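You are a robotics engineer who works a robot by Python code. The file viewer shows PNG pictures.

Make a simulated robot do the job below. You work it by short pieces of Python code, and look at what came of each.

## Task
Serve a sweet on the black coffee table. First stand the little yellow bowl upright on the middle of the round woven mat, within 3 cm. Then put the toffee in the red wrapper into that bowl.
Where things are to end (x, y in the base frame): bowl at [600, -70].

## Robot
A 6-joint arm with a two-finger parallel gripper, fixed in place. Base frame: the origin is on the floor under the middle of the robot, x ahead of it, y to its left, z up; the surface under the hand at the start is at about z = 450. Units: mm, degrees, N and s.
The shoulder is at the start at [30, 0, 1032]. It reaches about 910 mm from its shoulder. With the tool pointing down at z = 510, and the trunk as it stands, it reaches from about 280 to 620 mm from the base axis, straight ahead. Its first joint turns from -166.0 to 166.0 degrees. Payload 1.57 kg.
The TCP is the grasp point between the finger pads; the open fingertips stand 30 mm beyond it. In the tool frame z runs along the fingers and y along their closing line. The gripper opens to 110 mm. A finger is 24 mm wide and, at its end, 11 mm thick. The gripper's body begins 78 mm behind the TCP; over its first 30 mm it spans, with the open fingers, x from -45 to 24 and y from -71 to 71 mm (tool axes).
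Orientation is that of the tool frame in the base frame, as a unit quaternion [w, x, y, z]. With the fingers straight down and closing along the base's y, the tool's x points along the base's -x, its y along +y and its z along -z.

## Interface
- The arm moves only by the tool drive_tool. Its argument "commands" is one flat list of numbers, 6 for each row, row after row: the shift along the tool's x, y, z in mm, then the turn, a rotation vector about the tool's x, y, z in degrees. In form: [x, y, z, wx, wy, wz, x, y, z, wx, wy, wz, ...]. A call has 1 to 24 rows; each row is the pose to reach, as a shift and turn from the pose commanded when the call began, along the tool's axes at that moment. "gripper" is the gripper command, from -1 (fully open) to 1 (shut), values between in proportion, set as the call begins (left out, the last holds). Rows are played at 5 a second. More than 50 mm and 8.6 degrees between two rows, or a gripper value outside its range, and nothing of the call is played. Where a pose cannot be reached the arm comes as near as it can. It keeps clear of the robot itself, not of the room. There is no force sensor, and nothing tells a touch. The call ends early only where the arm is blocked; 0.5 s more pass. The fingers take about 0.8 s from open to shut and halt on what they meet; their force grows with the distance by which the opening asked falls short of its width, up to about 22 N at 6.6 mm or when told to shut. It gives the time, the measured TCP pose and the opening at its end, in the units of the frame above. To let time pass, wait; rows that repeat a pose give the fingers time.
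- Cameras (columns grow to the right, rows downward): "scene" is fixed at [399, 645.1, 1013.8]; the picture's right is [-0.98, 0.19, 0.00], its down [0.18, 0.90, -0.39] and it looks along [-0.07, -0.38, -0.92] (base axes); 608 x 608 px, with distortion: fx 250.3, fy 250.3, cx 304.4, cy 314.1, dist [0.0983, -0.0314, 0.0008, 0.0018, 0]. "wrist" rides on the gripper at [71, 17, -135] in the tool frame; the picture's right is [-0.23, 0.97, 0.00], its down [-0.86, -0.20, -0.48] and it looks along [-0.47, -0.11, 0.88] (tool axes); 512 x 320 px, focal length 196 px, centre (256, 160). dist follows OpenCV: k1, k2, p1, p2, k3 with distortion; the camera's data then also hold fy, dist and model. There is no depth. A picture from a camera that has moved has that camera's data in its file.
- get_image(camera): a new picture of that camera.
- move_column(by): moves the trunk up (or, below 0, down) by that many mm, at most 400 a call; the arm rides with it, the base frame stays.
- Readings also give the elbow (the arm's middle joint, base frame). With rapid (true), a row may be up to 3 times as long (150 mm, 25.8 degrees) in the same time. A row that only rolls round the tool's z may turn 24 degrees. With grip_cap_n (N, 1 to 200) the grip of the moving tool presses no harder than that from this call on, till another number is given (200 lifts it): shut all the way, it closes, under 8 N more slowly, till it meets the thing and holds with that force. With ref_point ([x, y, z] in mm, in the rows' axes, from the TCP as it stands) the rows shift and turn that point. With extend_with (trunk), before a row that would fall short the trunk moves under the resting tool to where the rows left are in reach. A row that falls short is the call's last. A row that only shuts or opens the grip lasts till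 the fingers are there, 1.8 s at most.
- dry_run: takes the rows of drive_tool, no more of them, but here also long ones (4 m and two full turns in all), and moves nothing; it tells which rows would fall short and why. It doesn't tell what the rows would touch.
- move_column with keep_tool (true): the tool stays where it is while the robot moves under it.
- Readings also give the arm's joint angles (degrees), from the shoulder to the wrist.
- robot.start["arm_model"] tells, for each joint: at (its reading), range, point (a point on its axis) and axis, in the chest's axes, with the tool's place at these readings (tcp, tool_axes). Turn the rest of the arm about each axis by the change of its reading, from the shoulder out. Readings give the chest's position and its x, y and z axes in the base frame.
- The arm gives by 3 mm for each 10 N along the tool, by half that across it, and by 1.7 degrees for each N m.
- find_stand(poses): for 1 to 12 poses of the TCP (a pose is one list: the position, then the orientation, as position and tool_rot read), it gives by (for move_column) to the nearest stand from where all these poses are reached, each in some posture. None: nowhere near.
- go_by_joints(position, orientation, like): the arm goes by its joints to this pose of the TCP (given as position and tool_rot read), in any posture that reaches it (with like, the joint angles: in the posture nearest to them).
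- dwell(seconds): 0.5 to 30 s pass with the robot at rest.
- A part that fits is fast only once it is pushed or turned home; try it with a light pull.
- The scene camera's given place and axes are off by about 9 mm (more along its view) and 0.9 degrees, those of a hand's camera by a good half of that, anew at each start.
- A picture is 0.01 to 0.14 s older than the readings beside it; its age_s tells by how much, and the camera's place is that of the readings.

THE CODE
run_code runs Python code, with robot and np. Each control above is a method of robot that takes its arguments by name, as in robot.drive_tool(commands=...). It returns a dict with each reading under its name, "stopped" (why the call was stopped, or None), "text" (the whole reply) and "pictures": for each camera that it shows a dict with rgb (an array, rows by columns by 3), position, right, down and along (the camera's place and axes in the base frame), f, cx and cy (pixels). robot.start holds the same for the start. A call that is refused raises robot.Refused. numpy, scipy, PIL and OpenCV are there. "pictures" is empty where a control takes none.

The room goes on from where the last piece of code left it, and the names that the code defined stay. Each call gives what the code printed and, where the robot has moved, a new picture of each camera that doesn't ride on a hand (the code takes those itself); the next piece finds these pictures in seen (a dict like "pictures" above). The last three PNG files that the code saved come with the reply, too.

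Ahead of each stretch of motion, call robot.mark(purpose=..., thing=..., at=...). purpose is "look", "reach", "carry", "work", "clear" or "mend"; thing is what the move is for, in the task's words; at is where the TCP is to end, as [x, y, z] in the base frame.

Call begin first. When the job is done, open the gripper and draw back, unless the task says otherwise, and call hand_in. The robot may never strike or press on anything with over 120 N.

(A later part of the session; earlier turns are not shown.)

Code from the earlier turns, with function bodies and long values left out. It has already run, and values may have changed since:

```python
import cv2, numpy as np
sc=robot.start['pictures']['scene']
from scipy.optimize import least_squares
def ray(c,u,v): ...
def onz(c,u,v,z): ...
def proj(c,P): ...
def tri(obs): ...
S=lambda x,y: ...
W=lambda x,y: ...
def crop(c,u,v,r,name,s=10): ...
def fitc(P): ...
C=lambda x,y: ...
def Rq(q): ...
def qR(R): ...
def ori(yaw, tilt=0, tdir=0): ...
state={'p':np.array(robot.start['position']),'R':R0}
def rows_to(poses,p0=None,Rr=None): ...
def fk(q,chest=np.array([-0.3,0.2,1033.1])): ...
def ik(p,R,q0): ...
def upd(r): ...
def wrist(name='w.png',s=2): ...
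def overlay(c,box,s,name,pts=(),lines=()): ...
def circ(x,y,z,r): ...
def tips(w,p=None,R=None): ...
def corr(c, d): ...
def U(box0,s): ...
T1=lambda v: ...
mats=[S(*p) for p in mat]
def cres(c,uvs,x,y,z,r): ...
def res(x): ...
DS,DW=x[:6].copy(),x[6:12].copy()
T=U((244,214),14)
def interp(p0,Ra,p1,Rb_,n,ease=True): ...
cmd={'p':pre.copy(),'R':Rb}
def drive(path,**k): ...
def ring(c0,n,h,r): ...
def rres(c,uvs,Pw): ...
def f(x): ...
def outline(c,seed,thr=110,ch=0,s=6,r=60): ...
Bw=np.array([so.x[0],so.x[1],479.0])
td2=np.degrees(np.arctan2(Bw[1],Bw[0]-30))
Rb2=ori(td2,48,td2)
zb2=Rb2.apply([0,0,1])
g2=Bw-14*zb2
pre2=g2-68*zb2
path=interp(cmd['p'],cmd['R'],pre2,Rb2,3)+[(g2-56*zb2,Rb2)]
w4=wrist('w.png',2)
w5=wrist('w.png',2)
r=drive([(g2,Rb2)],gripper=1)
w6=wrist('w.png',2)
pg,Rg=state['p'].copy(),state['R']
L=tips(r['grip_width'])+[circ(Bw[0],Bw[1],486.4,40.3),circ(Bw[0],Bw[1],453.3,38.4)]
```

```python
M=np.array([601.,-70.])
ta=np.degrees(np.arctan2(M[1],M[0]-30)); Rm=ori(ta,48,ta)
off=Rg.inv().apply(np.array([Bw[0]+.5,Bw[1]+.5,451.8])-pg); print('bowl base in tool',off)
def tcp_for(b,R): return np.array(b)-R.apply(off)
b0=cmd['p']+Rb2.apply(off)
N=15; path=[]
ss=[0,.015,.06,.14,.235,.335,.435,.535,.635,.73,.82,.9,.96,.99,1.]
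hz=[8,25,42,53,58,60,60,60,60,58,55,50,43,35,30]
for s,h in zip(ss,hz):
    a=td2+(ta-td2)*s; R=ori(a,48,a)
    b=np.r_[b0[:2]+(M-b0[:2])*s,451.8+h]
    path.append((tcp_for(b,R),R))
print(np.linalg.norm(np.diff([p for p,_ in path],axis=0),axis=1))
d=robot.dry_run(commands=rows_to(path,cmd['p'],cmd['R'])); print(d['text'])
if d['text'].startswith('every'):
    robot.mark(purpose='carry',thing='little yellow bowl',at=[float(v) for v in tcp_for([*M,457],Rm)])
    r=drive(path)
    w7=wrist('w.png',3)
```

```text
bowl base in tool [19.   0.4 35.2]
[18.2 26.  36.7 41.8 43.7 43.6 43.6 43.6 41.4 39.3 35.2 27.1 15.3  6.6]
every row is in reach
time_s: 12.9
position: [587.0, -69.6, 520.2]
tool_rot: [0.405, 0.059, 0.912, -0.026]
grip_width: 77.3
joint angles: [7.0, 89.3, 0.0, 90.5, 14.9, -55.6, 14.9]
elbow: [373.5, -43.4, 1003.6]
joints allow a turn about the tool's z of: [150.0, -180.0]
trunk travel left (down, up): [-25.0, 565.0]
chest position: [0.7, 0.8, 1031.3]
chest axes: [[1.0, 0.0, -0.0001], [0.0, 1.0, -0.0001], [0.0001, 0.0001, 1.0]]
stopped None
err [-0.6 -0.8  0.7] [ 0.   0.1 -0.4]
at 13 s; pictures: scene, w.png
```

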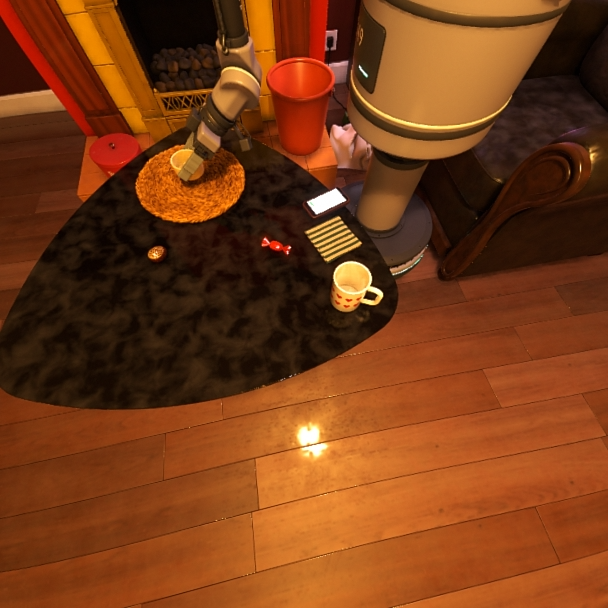

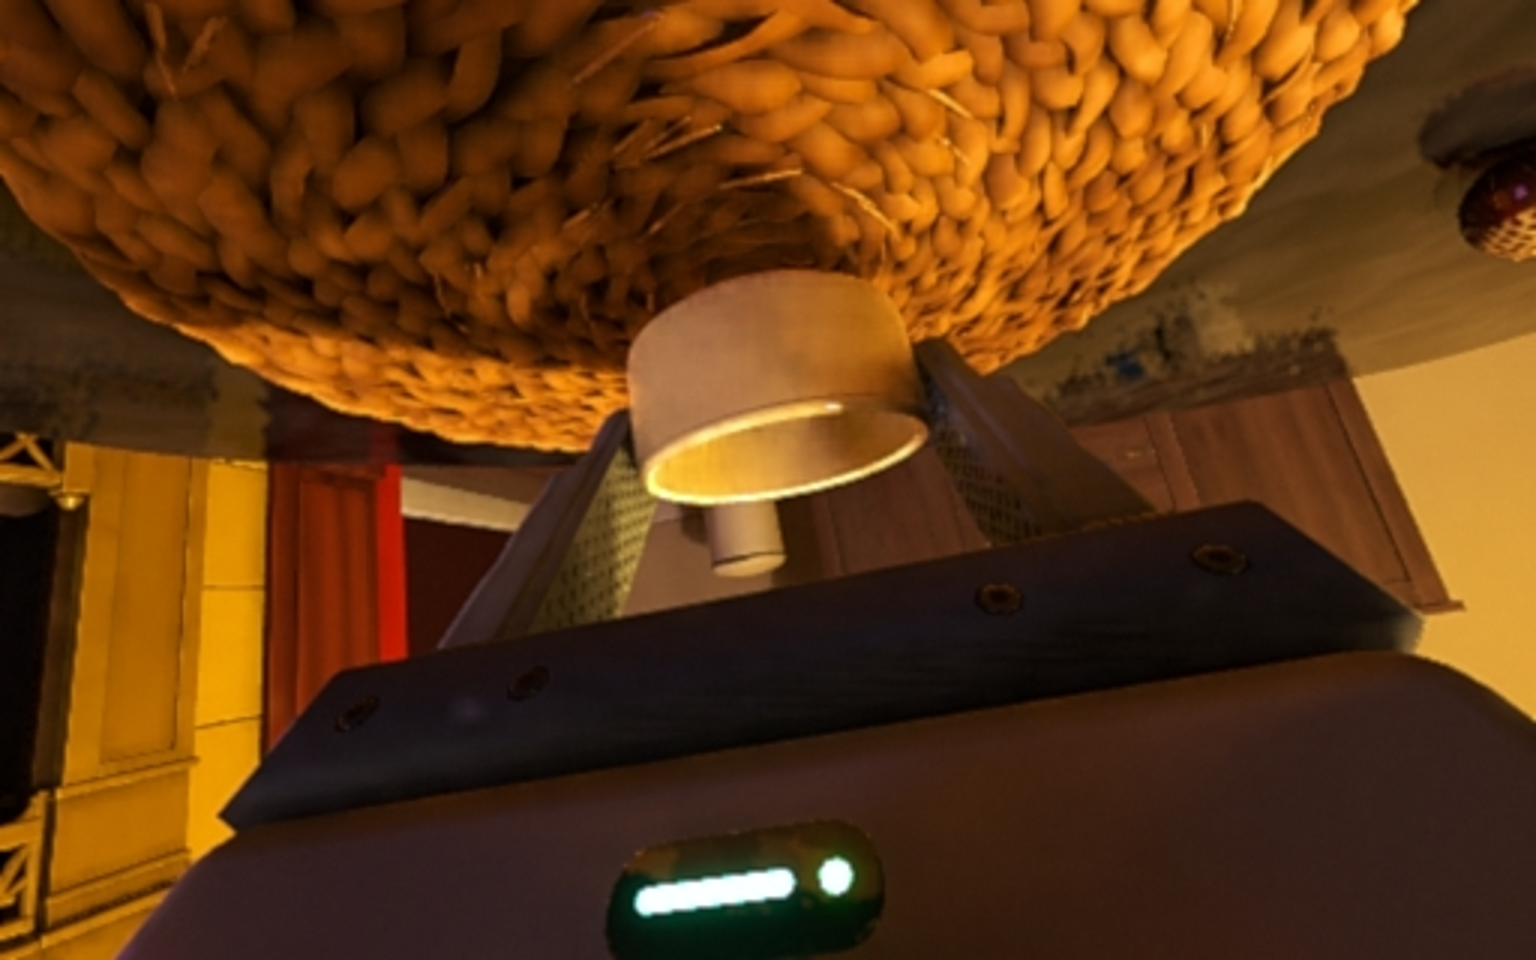

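```python
W3=U((0,0),3)
edge=[W3(*p) for p in [(0,180),(60,240),(125,300),(200,343),(300,395),(400,425),(500,446),(580,452),(990,372),(1080,326),(1160,275),(1240,212),(1315,135),(1370,65),(1415,5)]]
cw7=corr(w7,DW); cs=corr(sc,DS)
for z in (452,456,460,464): print(z,fitc([onz(cw7,*p,z) for p in edge]),fitc([onz(cs,*p,z) for p in mats]))
so=least_squares(lambda x:np.r_[cres(cw7,edge,*x),cres(cs,mats,*x)],[601,-70,457,157]); print(so.x,np.abs(so.fun).max())
overlay(cw7,(0,0,512,200),3,'a.png',lines=[circ(*so.x),circ(so.x[0],so.x[1],so.x[2],5),circ(601,-70,so.x[2],38)])
```

```text
452 (array([620.7, -71.7, 167. ]), np.float64(1.7)) (array([604.7, -75.1, 158.8]), np.float64(2.2))
456 (array([614.4, -70.5, 160.9]), np.float64(1.6)) (array([603.3, -70. , 157.7]), np.float64(2.2))
460 (array([608.1, -69.4, 154.7]), np.float64(1.6)) (array([601.9, -64.9, 156.6]), np.float64(2.2))
464 (array([601.9, -68.2, 148.6]), np.float64(1.5)) (array([600.5, -59.8, 155.4]), np.float64(2.2))
[606.8 -68.9 458.8 155.6] 1.945162762533073
at 13 s; pictures: a.png
```

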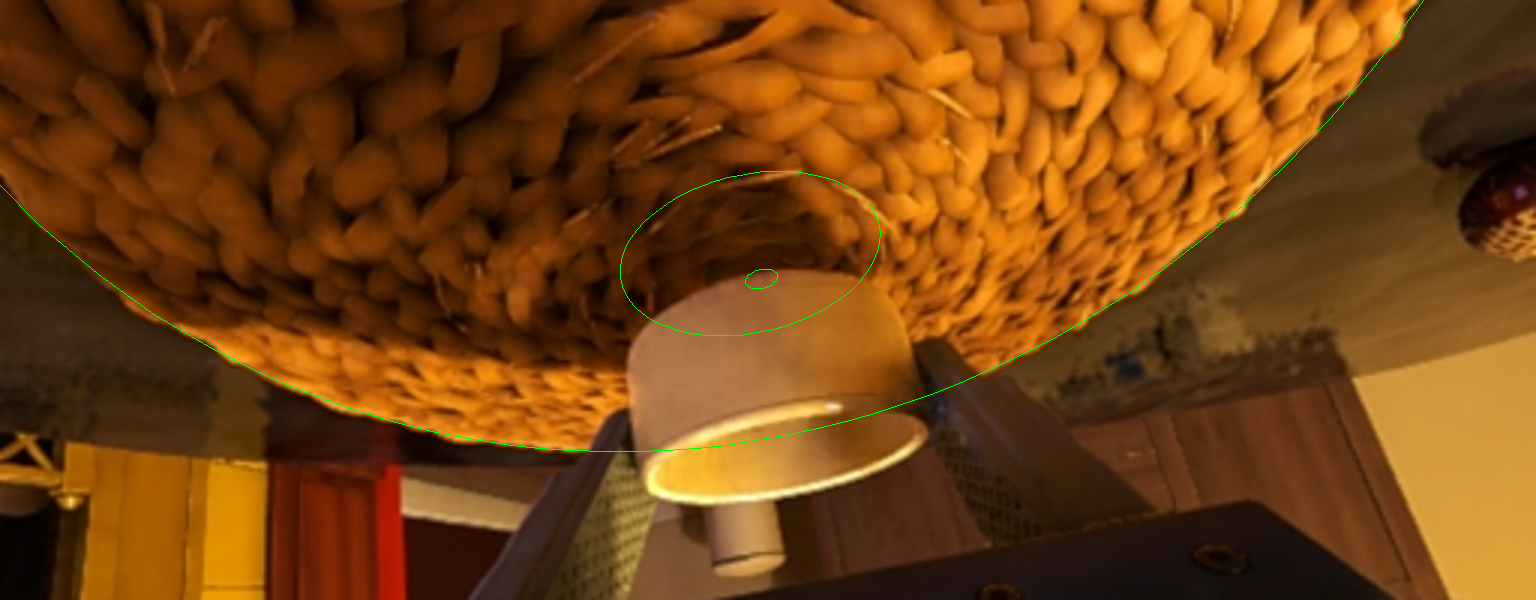

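```python
r=drive([(tcp_for([602,-69.5,z],Rm),Rm) for z in (473,465,461,458.5)])
w8=wrist('w.png',3)
print('bowl base',state['p']+state['R'].apply(off))
ga=cv2.cvtColor(w7['rgb'],cv2.COLOR_RGB2GRAY); gb=cv2.cvtColor(w8['rgb'],cv2.COLOR_RGB2GRAY)
cw8=corr(w8,DW)
def ortho(c,gi,z):
    X,Y=np.meshgrid(np.arange(520,660,.7),np.arange(-190,50,.7)); P=np.c_[X.ravel(),Y.ravel(),np.full(X.size,z)]
    uv=proj(c,P).astype(np.float32).reshape(*X.shape,2)
    ok=(uv[...,0]>2)&(uv[...,0]<509)&(uv[...,1]>2)&~((uv[...,0]>180)&(uv[...,0]<360)&(uv[...,1]>80))
    im=cv2.remap(gi.astype(np.float32),uv[...,0],uv[...,1],cv2.INTER_LINEAR); return im-cv2.GaussianBlur(im,(0,0),8),ok
for z in np.arange(450,468,1.5):
    a,oa=ortho(cw7,ga,z);b,ob=ortho(cw8,gb,z);m=oa&ob; print(z,round(np.corrcoef(a[m],b[m])[0,1],2),end='; ')
```

```text
time_s: 13.8
position: [588.5, -68.6, 499.8]
tool_rot: [0.407, 0.058, 0.911, -0.025]
grip_width: 77.3
joint angles: [6.9, 93.0, 0.0, 86.1, 14.7, -55.0, 14.8]
elbow: [368.1, -39.8, 976.0]
joints allow a turn about the tool's z of: [150.0, -180.0]
trunk travel left (down, up): [-25.0, 565.0]
chest position: [0.2, 0.7, 1031.4]
chest axes: [[1.0, 0.0, 0.0006], [0.0, 1.0, 0.0], [-0.0006, 0.0, 1.0]]
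stopped None
err [-0.1 -0.3  3.6] [ 0.1 -0.2 -0.3]
bowl base [602.  -69.8 462.1]
450.0 0.47; 451.5 0.53; 453.0 0.59; 454.5 0.63; 456.0 0.67; 457.5 0.7; 459.0 0.7; 460.5 0.68; 462.0 0.64; 463.5 0.58; 465.0 0.51; 466.5 0.43;
at 14 s; pictures: scene, w.png
```

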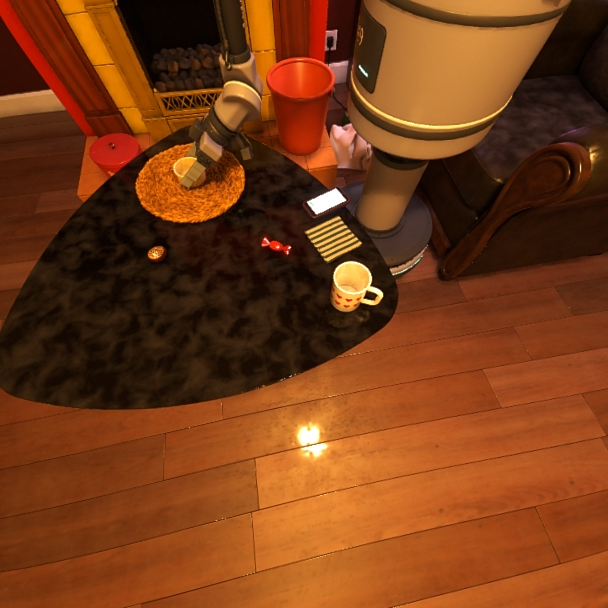

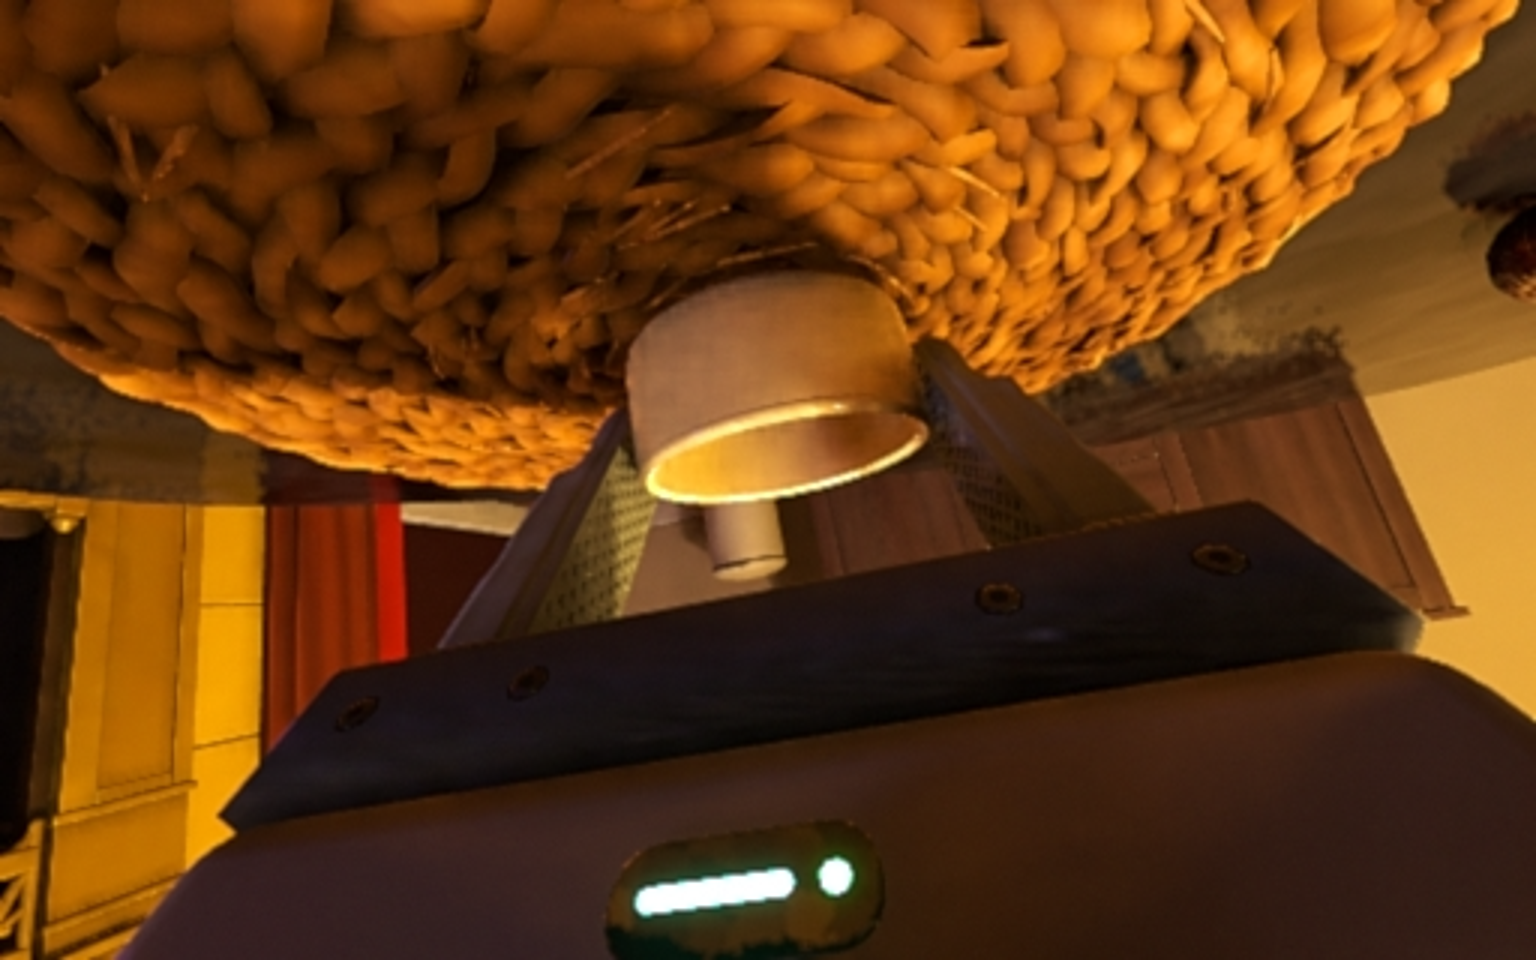

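```python
zm=Rm.apply([0,0,1]); pm=cmd['p']+[0,0,2.5]
back=pm-65*zm+[0,0,12]
robot.mark(purpose='clear',thing='little yellow bowl',at=[float(v) for v in back])
r=drive([(pm,Rm)],gripper=-0.9)
if r['grip_width']>98:
    r=drive([(pm-12*zm+[0,0,2],Rm),(pm-40*zm+[0,0,7],Rm),(back,Rm)])
w9=wrist('w.png',2)
Tc=np.array([395.,211.]); Rt=ori(-34)
pret=np.r_[Tc,560.]
qt,e=ik(pret,Rt,[-30,60,0,100,-5,18,60]); print(qt,e)
q0=np.array(state['q'])
for s in np.linspace(0,1,9):
    p,R,pts=fk(q0+(qt-q0)*s); print(p,'cam',p+R.apply([71,17,-135]),'tips',p+R.apply([12,55,30]),p+R.apply([12,-55,30]))
```

```text
time_s: 14.6
position: [587.2, -67.9, 498.9]
tool_rot: [0.407, 0.058, 0.911, -0.025]
grip_width: 104.3
joint angles: [6.9, 93.1, 0.0, 86.0, 14.8, -55.1, 14.8]
elbow: [367.9, -39.9, 976.5]
joints allow a turn about the tool's z of: [150.0, -180.0]
trunk travel left (down, up): [-25.0, 565.0]
chest position: [0.7, 0.7, 1031.2]
chest axes: [[1.0, 0.0, 0.0], [0.0, 1.0, 0.0], [0.0, 0.0, 1.0]]
stopped None
err [-1.4  0.4  0.2] [ 0.1 -0.2 -0.3]
time_s: 15.7
position: [541.3, -63.1, 555.0]
tool_rot: [0.407, 0.057, 0.911, -0.024]
grip_width: 104.3
joint angles: [7.0, 83.2, 0.0, 105.4, 18.2, -66.5, 18.4]
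elbow: [371.9, -42.6, 1036.6]
joints allow a turn about the tool's z of: [150.0, -190.0]
trunk travel left (down, up): [-25.0, 565.0]
chest position: [0.8, 0.6, 1031.3]
chest axes: [[1.0, 0.0, -0.0001], [0.0, 1.0, 0.0001], [0.0001, -0.0001, 1.0]]
stopped None
err [ 0.7 -0.7  0.8] [ 0.1 -0.2 -0.1]
[-30.   71.    0.  100.   -2.6  10.3  61.4] 1.3176304491935298e-10
[540.5 -62.7 556.5] cam [395.9 -27.4 593.8] tips [561.6  -9.9 527.7] [ 547.8 -119.   527.3]
[538.6 -22.4 548.1] cam [399.2  12.  602.3] tips [558.9  32.9 523.4] [541.4 -75.2 512.4]
[531.2  18.  541.7] cam [399.3  51.2 612.8] tips [551.   74.7 520.1] [528.4 -31.3 501.3]
[518.6  57.4 537.6] cam [396.5  89.8 624.9] tips [538.3 114.8 517.9] [509.4  11.3 494.6]
[501.   94.8 536.2] cam [391.1 127.5 638.2] tips [520.9 152.3 517. ] [485.   51.3 492.4]
[479.1 129.3 537.5] cam [383.1 164.  652.2] tips [499.3 186.4 517.5] [456.2  87.8 494.9]
[453.6 160.5 541.9] cam [372.8 199.1 666.6] tips [474.1 216.6 519.6] [424.1 120.2 502.2]
[425.3 187.7 549.4] cam [360.3 232.8 680.9] tips [446.  242.3 523.7] [389.8 148.3 513.9]
[395. 211. 560.] cam [345.6 264.8 695. ] tips [415.8 263.3 530. ] [354.3 172.1 530. ]
at 16 s; pictures: scene, w.png
```

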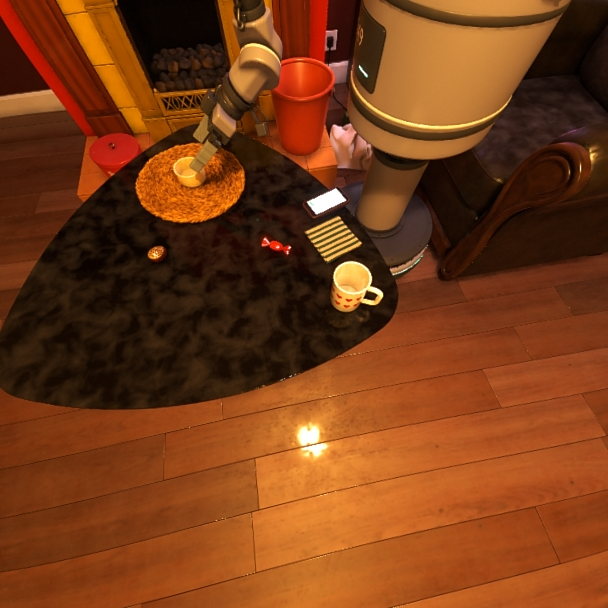

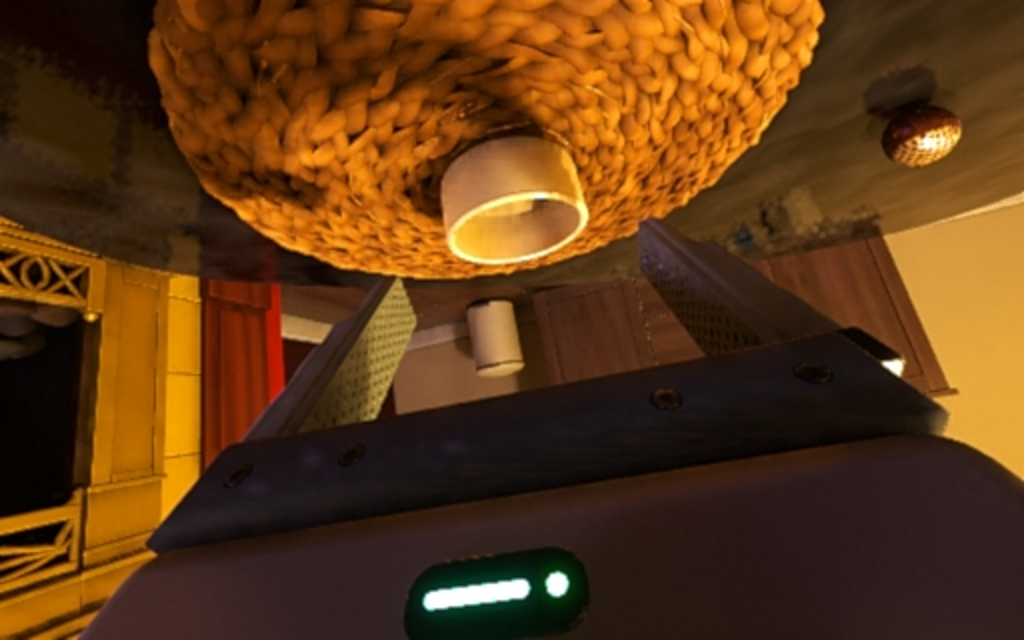

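```python
pret=np.r_[Tc,570.]
qt,e=ik(pret,Rt,qt); print(qt,ik(np.r_[Tc,485.],Rt,qt))
robot.mark(purpose='reach',thing='toffee in the red wrapper',at=[395.,211.,485.])
r=robot.go_by_joints(position=[float(v) for v in pret],orientation=[float(v) for v in qR(Rt)],like=[float(v) for v in qt]); upd(r)
cmd['p'],cmd['R']=pret.copy(),Rt
w10=wrist('w.png',3)
```

```text
[-30.   69.4   0.  101.2  -2.7  10.8  61.3] (array([-30. ,  83.2,   0. ,  89.5,  -2.1,   8.5,  61.8]), np.float64(5.9117155615240335e-12))
time_s: 17.5
position: [394.8, 211.1, 570.7]
tool_rot: [0.002, 0.293, 0.956, -0.001]
grip_width: 104.3
joint angles: [-30.2, 69.2, 0.0, 101.4, -4.1, 10.8, 62.9]
elbow: [317.6, 166.1, 1119.0]
trunk travel left (down, up): [-25.0, 565.0]
chest position: [0.7, 0.8, 1031.3]
chest axes: [[1.0, 0.0001, 0.0], [-0.0001, 1.0, -0.0001], [0.0, 0.0001, 1.0]]
stopped None
at 18 s; pictures: scene, w.png
```

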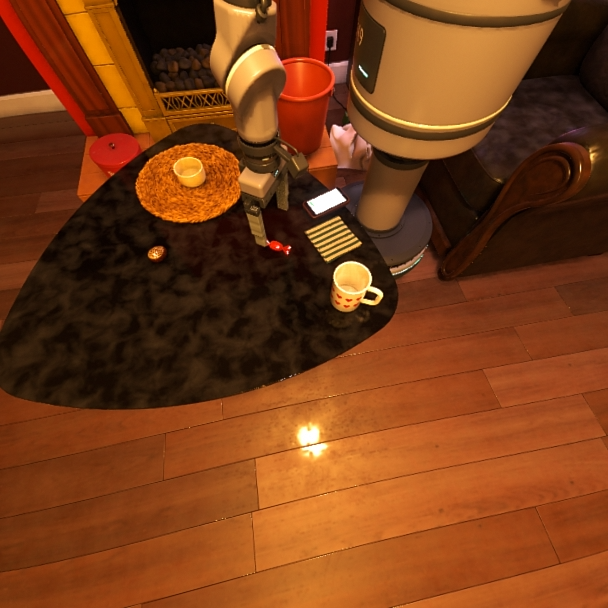

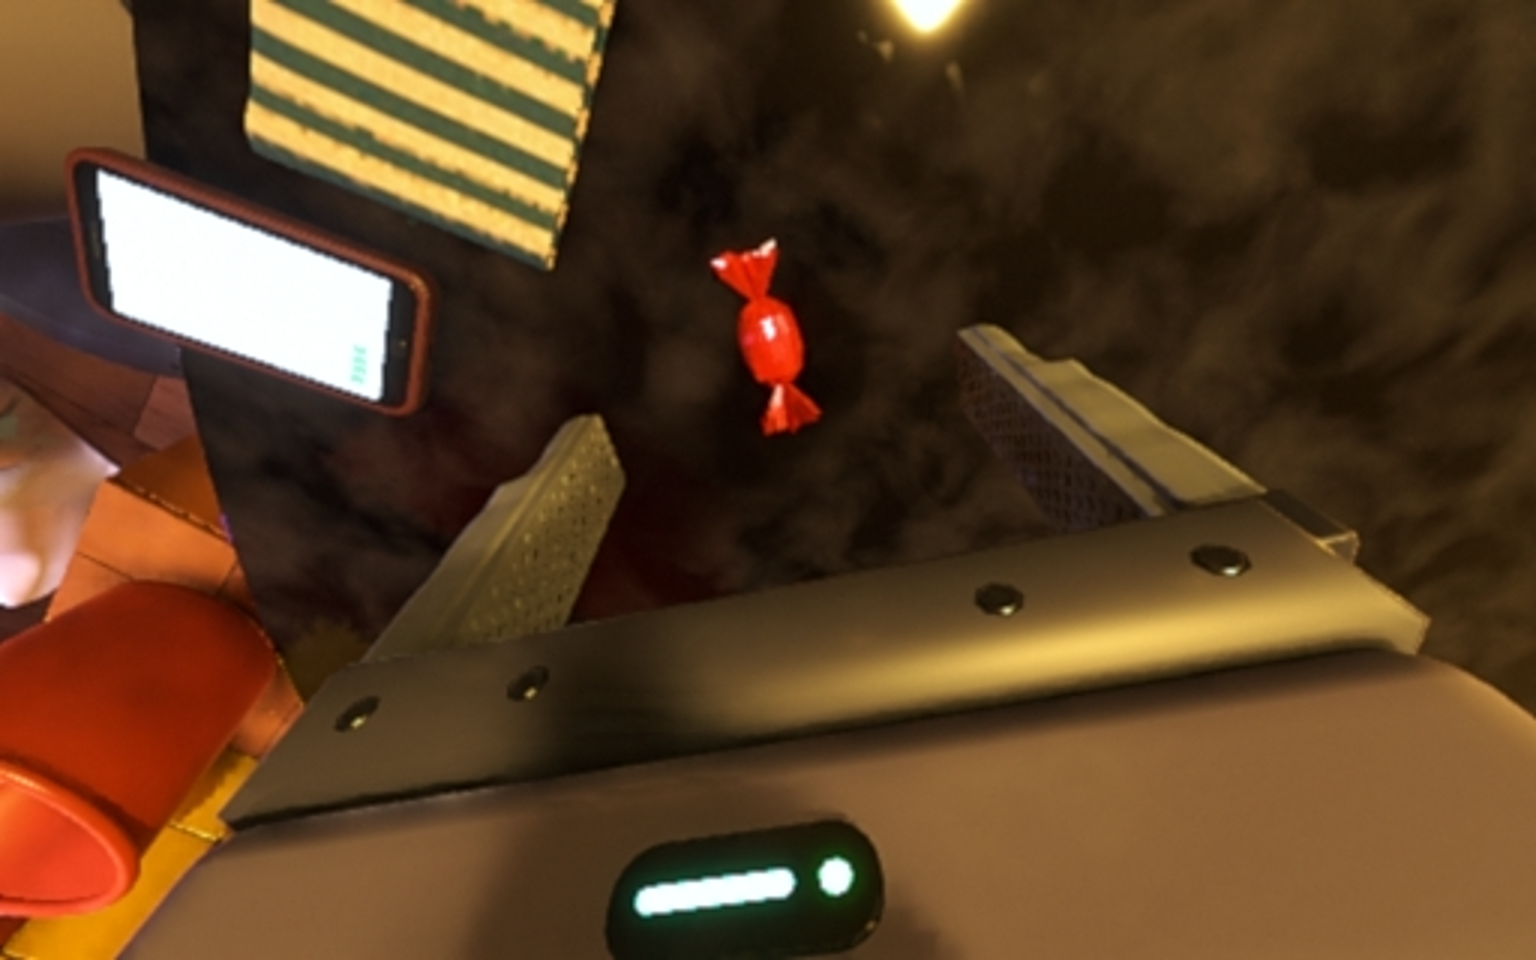

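```python
s10=seen['scene']
overlay(w10,(220,70,295,155),12,'a.png')
overlay(corr(s10,DS),(160,145,220,200),14,'b.png',lines=[circ(602,-69.8,496.7,40.3),circ(602,-69.8,464,38.4)])
overlay(corr(w9,DW),(205,55,310,140),10,'c.png',lines=[circ(602,-69.8,496.7,40.3),circ(602,-69.8,496.7,35),circ(602,-69.8,464,38.4)])
```

```text
at 18 s; pictures: a.png, b.png, c.png
```

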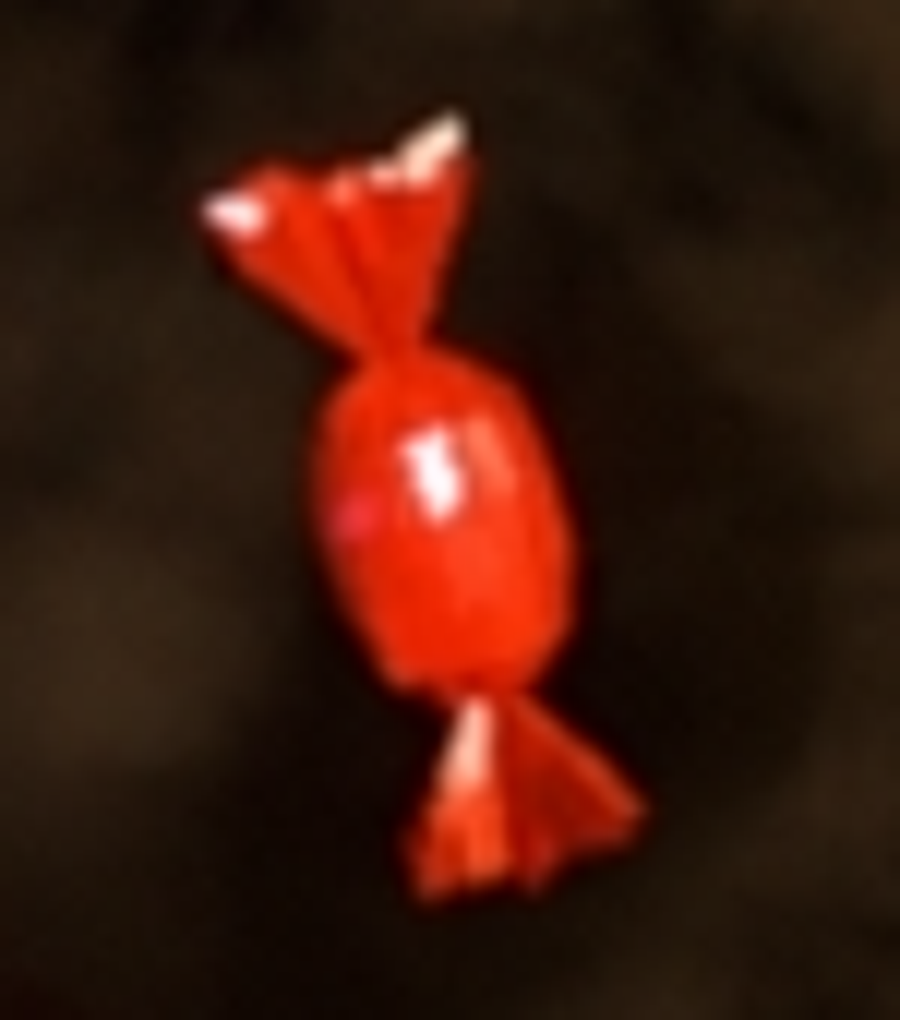

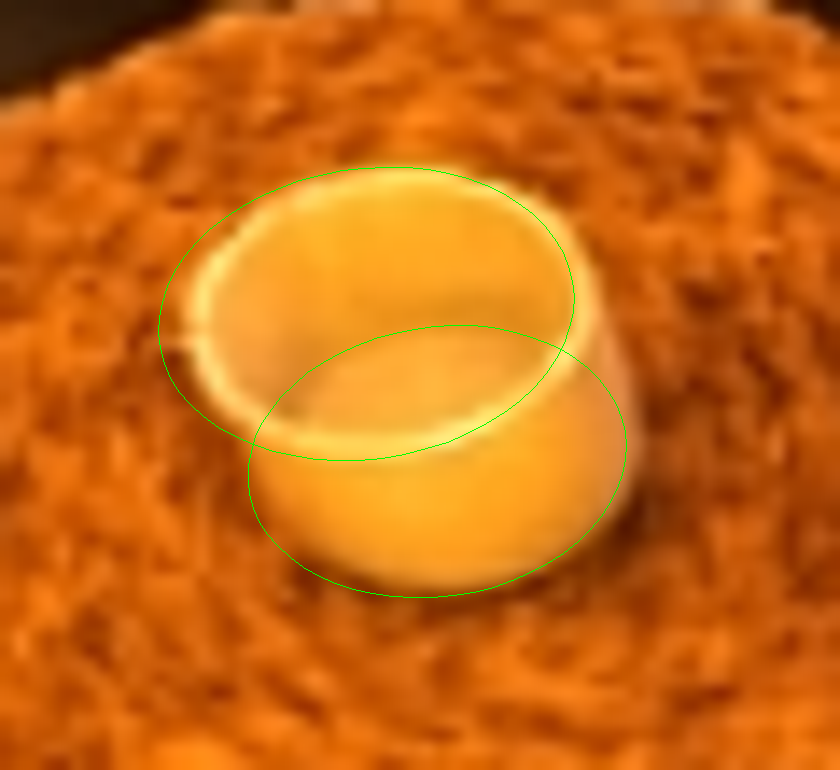

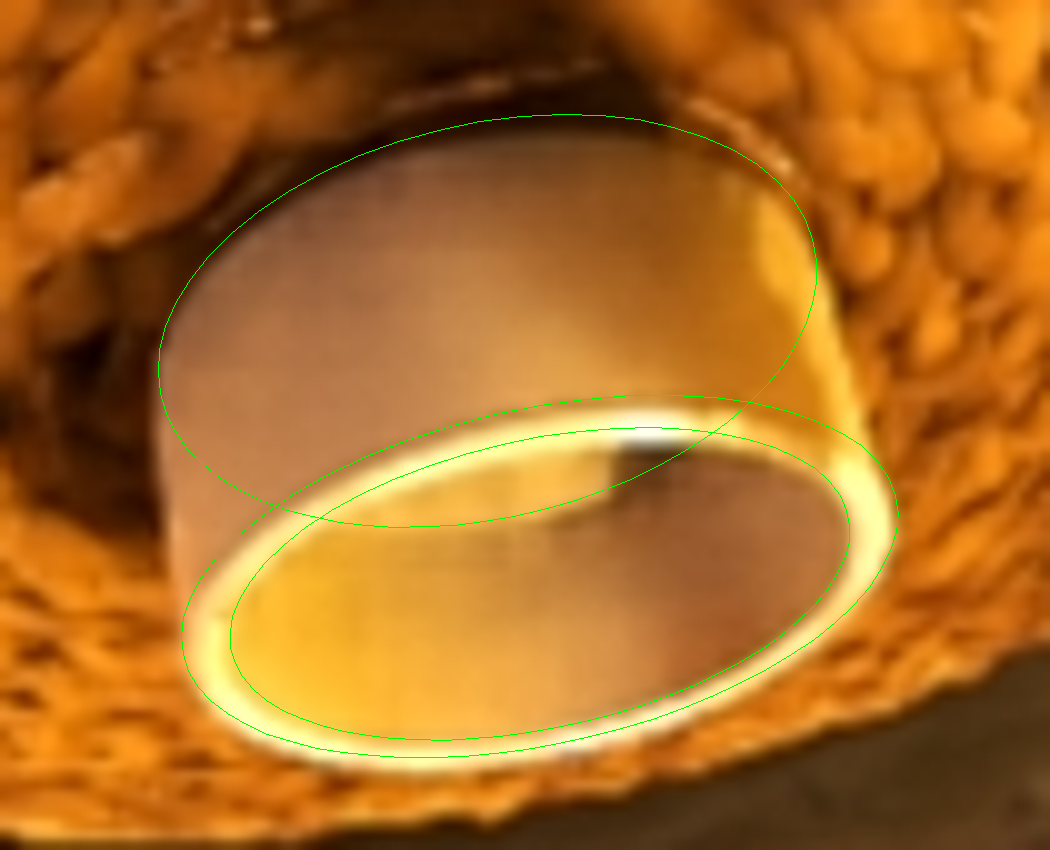

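```python
A4=U((220,70),12); cw10=corr(w10,DW)
pp={'n1':(205,210),'n2':(455,115),'nm':(335,172),'f1':(425,902),'f2':(645,815),'fm':(535,875),'neckn':(392,345),'neckf':(485,695),'bl':(318,545),'br':(568,500),'c':(442,520)}
for z in (458,462):
    Q={k:onz(cw10,*A4(*v),z) for k,v in pp.items()}
    print(z,Q)
    d=Q['fm']-Q['nm']; print('len',np.linalg.norm(d),'ang',np.degrees(np.arctan2(d[1],d[0])),'body w',np.linalg.norm(Q['bl']-Q['br']),'body l',np.linalg.norm(Q['neckn']-Q['neckf']),'fan',np.linalg.norm(Q['n1']-Q['n2']),np.linalg.norm(Q['f1']-Q['f2']),'diag',np.linalg.norm(Q['n2']-Q['f1']),np.linalg.norm(Q['n1']-Q['f2']))
for a,b in (('c',(452,447)),('neckn',(548,478)),('neckf',(360,422))):
    print(a,tri([(cw10,*A4(*pp[a])),(cs,*T(*b))]))
W3=U((0,0),3)
print('coaster corner',tri([(cw10,*W3(551,268)),(cs,*S(819,527))]))
```

```text
458 {'n1': array([356.9, 216.8, 458. ]), 'n2': array([369.2, 239.7, 458. ]), 'nm': array([364., 228., 458.]), 'f1': array([422.9, 176.4, 458. ]), 'f2': array([433.8, 200.7, 458. ]), 'fm': array([429.8, 187.2, 458. ]), 'neckn': array([379.1, 219.6, 458. ]), 'neckf': array([411.1, 198.9, 458. ]), 'bl': array([387. , 199.2, 458. ]), 'br': array([403. , 220.2, 458. ]), 'c': array([394.8, 209.9, 458. ])}
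len 77.38228522400823 ang -31.853526873570335 body w 26.507190321021984 body l 38.14121749255825 fan 25.935901023193896 26.667782865952596 diag 83.01640779579081 78.51781996214089
462 {'n1': array([356.8, 217.5, 462. ]), 'n2': array([368.8, 240. , 462. ]), 'nm': array([363.8, 228.5, 462. ]), 'f1': array([421.6, 177.7, 462. ]), 'f2': array([432.4, 201.7, 462. ]), 'fm': array([428.4, 188.4, 462. ]), 'neckn': array([378.6, 220.2, 462. ]), 'neckf': array([410.1, 199.9, 462. ]), 'bl': array([386.3, 200.1, 462. ]), 'br': array([402.1, 220.9, 462. ]), 'c': array([394. , 210.7, 462. ])}
len 76.10623920543063 ang -31.853526873570342 body w 26.07008259572151 body l 37.51226283472944 fan 25.508213948005267 26.228026944401797 diag 81.647454212451 77.22304879765483
c (array([394.6, 210.3, 460.8]), [np.float64(0.36580831373308176), np.float64(0.365808313733044)])
neckn (array([378.4, 220.1, 460.3]), [np.float64(0.39785409933919064), np.float64(0.3978540993390644)])
neckf (array([411.3, 198.8, 457.8]), [np.float64(0.12875017408922157), np.float64(0.12875017408913197)])
coaster corner (array([309.7, 169.8, 449.7]), [np.float64(0.9945901543906169), np.float64(0.9945901543905821)])
at 18 s; pictures: none, as the robot has not moved
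```

```python
def redblob(c,z):
    im=c['rgb'].astype(int); m=((im[...,0]>140)&(im[...,1]<0.4*im[...,0])&(im[...,2]<60)).astype(np.uint8)
    m=cv2.morphologyEx(m,cv2.MORPH_CLOSE,np.ones((5,5),np.uint8))
    v,u=np.nonzero(m); P=np.array([onz(c,a,b,z) for a,b in zip(u,v)])
    P=P[np.linalg.norm(P[:,:2]-Tc,axis=1)<110]
    cen=P.mean(0); e=np.linalg.svd(P[:,:2]-cen[:2],full_matrices=False)[2][0]; e=e*np.sign(e[0])
    t=(P[:,:2]-cen[:2])@e; n=np.array([-e[1],e[0]]); s=(P[:,:2]-cen[:2])@n
    return cen[:2]+e*(t.max()+t.min())/2+n*(s.max()+s.min())/2,np.degrees(np.arctan2(e[1],e[0])),np.ptp(t),np.ptp(s)
print(redblob(cw10,460))
Tc=np.array([394.7,210.0]); Rt=ori(-32)
r=drive(interp(cmd['p'],cmd['R'],np.r_[Tc,512.],Rt,4),gripper=0.1)
w11=wrist('w.png',2); cw11=corr(w11,DW)
b=redblob(cw11,460); print(b)
if np.linalg.norm(b[0]-Tc)<4 and abs(b[1]+32)<6:
    r=drive([(np.r_[Tc,z],Rt) for z in (500,490,485,484)])
    w12=wrist('w2.png',2)
    overlay(corr(w12,DW),(190,60,330,200),7,'a.png',lines=tips(r['grip_width']))
```

```text
(array([395.1, 209. ]), np.float64(-30.544272122468676), np.float64(76.74834713115514), np.float64(25.719527244149738))
time_s: 18.8
position: [394.3, 210.0, 511.5]
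tool_rot: [-0.003, 0.277, 0.961, 0.001]
grip_width: 48.8
joint angles: [-29.9, 78.7, 0.0, 93.7, -0.5, 8.9, 58.2]
elbow: [326.9, 170.3, 1063.6]
joints allow a turn about the tool's z of: [110.0, -230.0]
trunk travel left (down, up): [-25.0, 565.0]
chest position: [0.7, 0.6, 1031.3]
chest axes: [[1.0, 0.0, 0.0], [0.0, 1.0, 0.0001], [0.0, -0.0001, 1.0]]
stopped None
err [-0.4  0.  -0.5] [ 0.2  0.3 -0.2]
(array([398. , 207.4]), np.float64(-29.897013273625745), np.float64(79.17296266122477), np.float64(22.91197939536129))
at 19 s; pictures: scene, w.png
```

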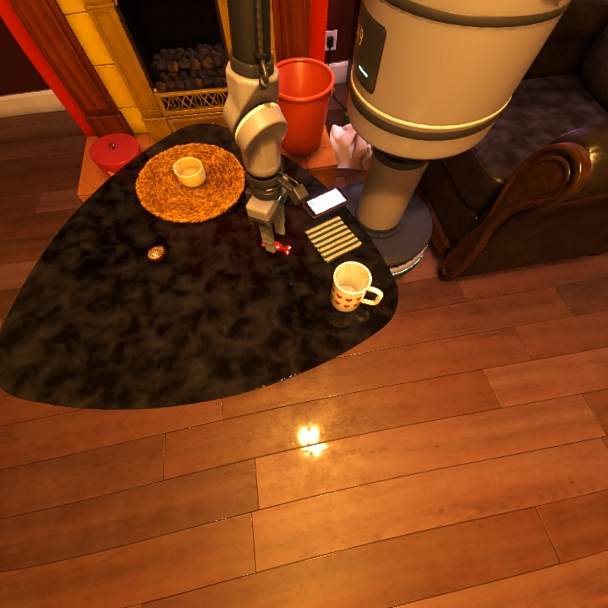

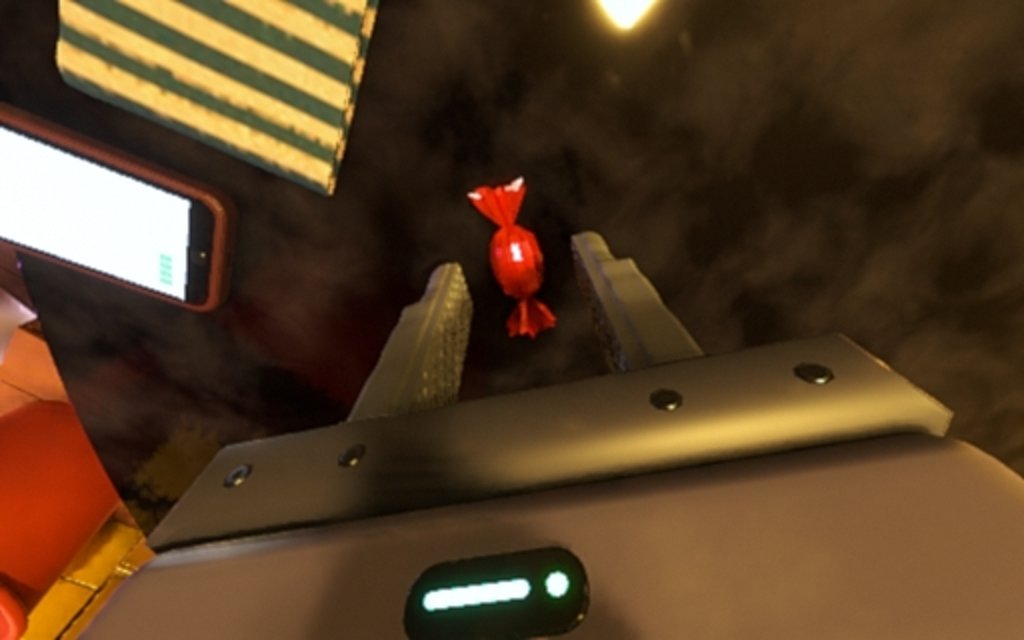

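```python
w11=wrist('w.png',2); cw11=corr(w11,DW); print(w11['age_s'])
for z in (456,460,464,468,472): print(z,redblob(cw10,z)[0],redblob(cw11,z)[0])
print('coaster corner',tri([(cw10,*W3(551,268)),(cw11,*W(331,195))]))
overlay(cw11,(210,75,320,185),9,'a.png',lines=tips(48.8))
```

```text
0.035
456 [395.8 208.1] [398.9 206.3]
460 [395.1 209. ] [397.8 207.3]
464 [394.3 209.8] [396.8 208.3]
468 [393.5 210.6] [395.7 209.3]
472 [392.7 211.4] [394.6 210.3]
coaster corner (array([314.7, 176.5, 469.7]), [np.float64(1.0917761501481793), np.float64(1.091776150148144)])
at 19 s; pictures: w.png, a.png
```

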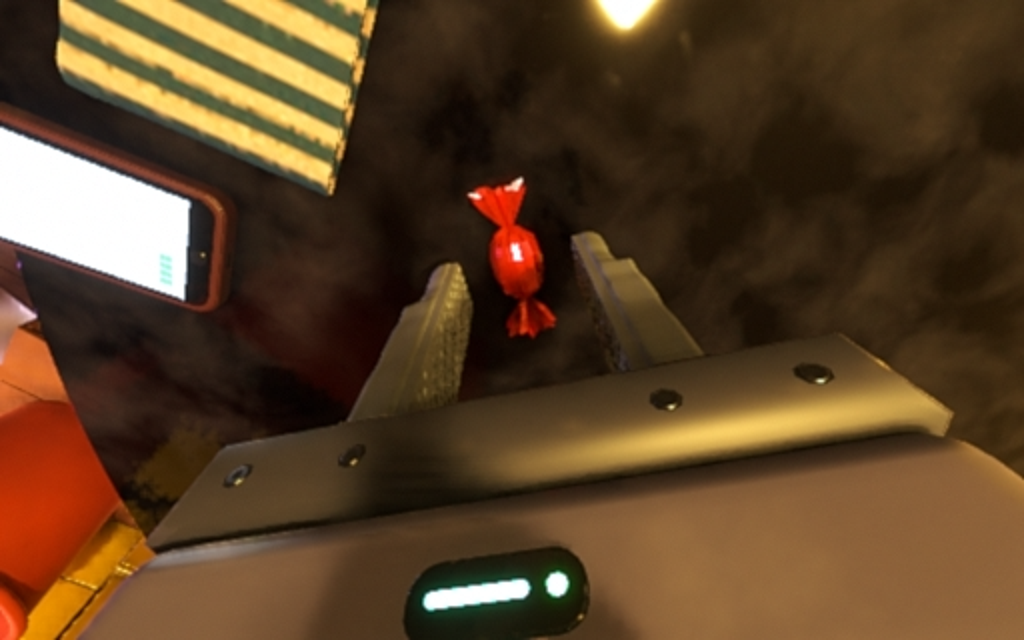

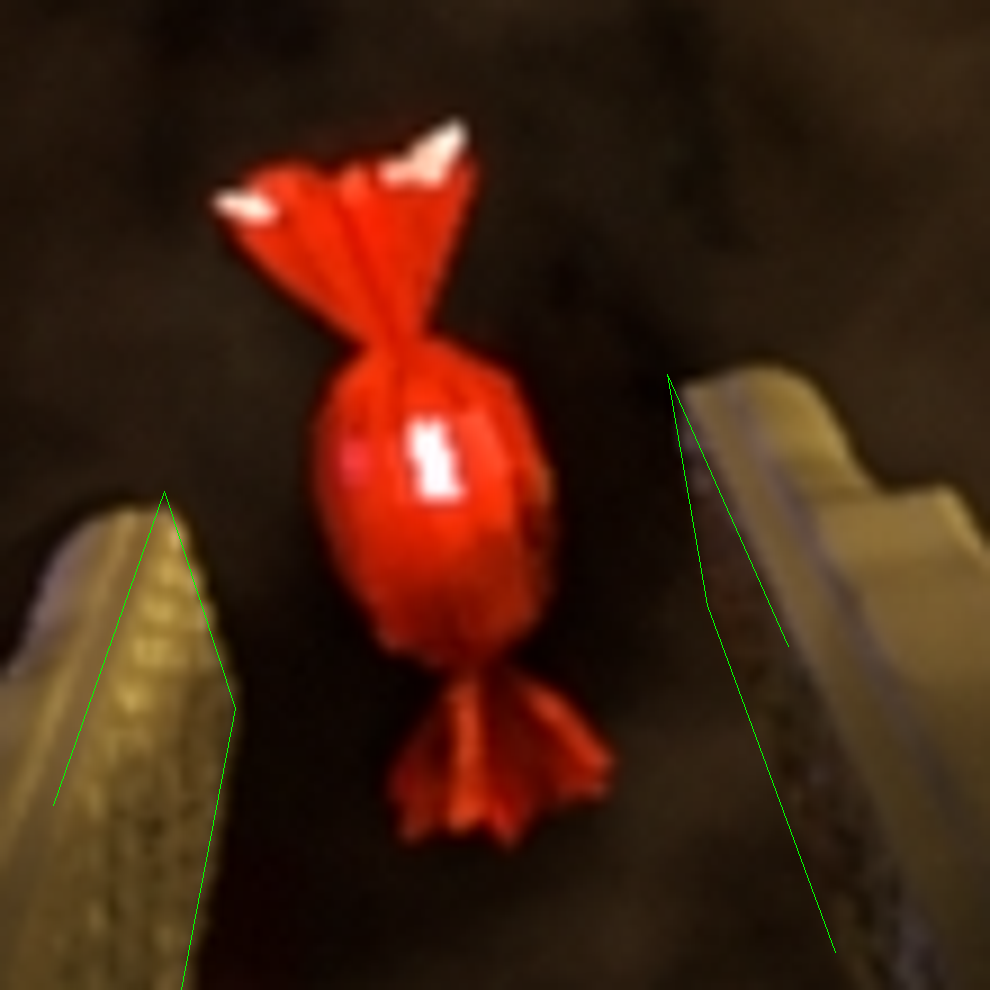

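```python
Tc=np.array([396.0,209.0])
r=drive([(np.r_[Tc,z],Rt) for z in (501,491,486,484.5)])
w12=wrist('w2.png',2); b=redblob(corr(w12,DW),460); print(b)
if np.linalg.norm(b[0]-Tc)<7:
    r=drive([(np.r_[Tc,484.5],Rt)],gripper=1,grip_cap_n=12)
    w13=wrist('w.png',2)
    overlay(corr(w13,DW),(200,80,320,200),8,'a.png',lines=tips(r['grip_width']))
```

```text
time_s: 19.8
position: [395.9, 208.6, 484.8]
tool_rot: [-0.003, 0.277, 0.961, 0.001]
grip_width: 48.8
joint angles: [-29.6, 83.1, 0.0, 89.6, -0.4, 8.7, 57.9]
elbow: [330.3, 169.6, 1037.6]
joints allow a turn about the tool's z of: [110.0, -230.0]
trunk travel left (down, up): [-25.0, 565.0]
chest position: [0.7, 0.7, 1031.3]
chest axes: [[1.0, 0.0, 0.0], [0.0, 1.0, 0.0], [0.0, 0.0, 1.0]]
stopped None
err [-0.1 -0.4  0.3] [ 0.2  0.3 -0.2]
(array([397. , 207.5]), np.float64(-28.970900868128115), np.float64(79.55104642401017), np.float64(24.12985371055958))
time_s: 21.6
position: [395.8, 208.6, 484.9]
tool_rot: [-0.002, 0.277, 0.961, 0.001]
grip_width: 23.7
joint angles: [-29.6, 83.0, 0.0, 89.6, -0.4, 8.6, 58.0]
elbow: [330.3, 169.6, 1037.6]
joints allow a turn about the tool's z of: [110.0, -230.0]
trunk travel left (down, up): [-25.0, 565.0]
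chest position: [0.7, 0.7, 1031.3]
chest axes: [[1.0, 0.0, 0.0], [0.0, 1.0, 0.0], [0.0, 0.0, 1.0]]
stopped None
err [-0.2 -0.4  0.4] [ 0.2  0.2 -0.2]
at 22 s; pictures: scene, w2.png, w.png, a.png
```

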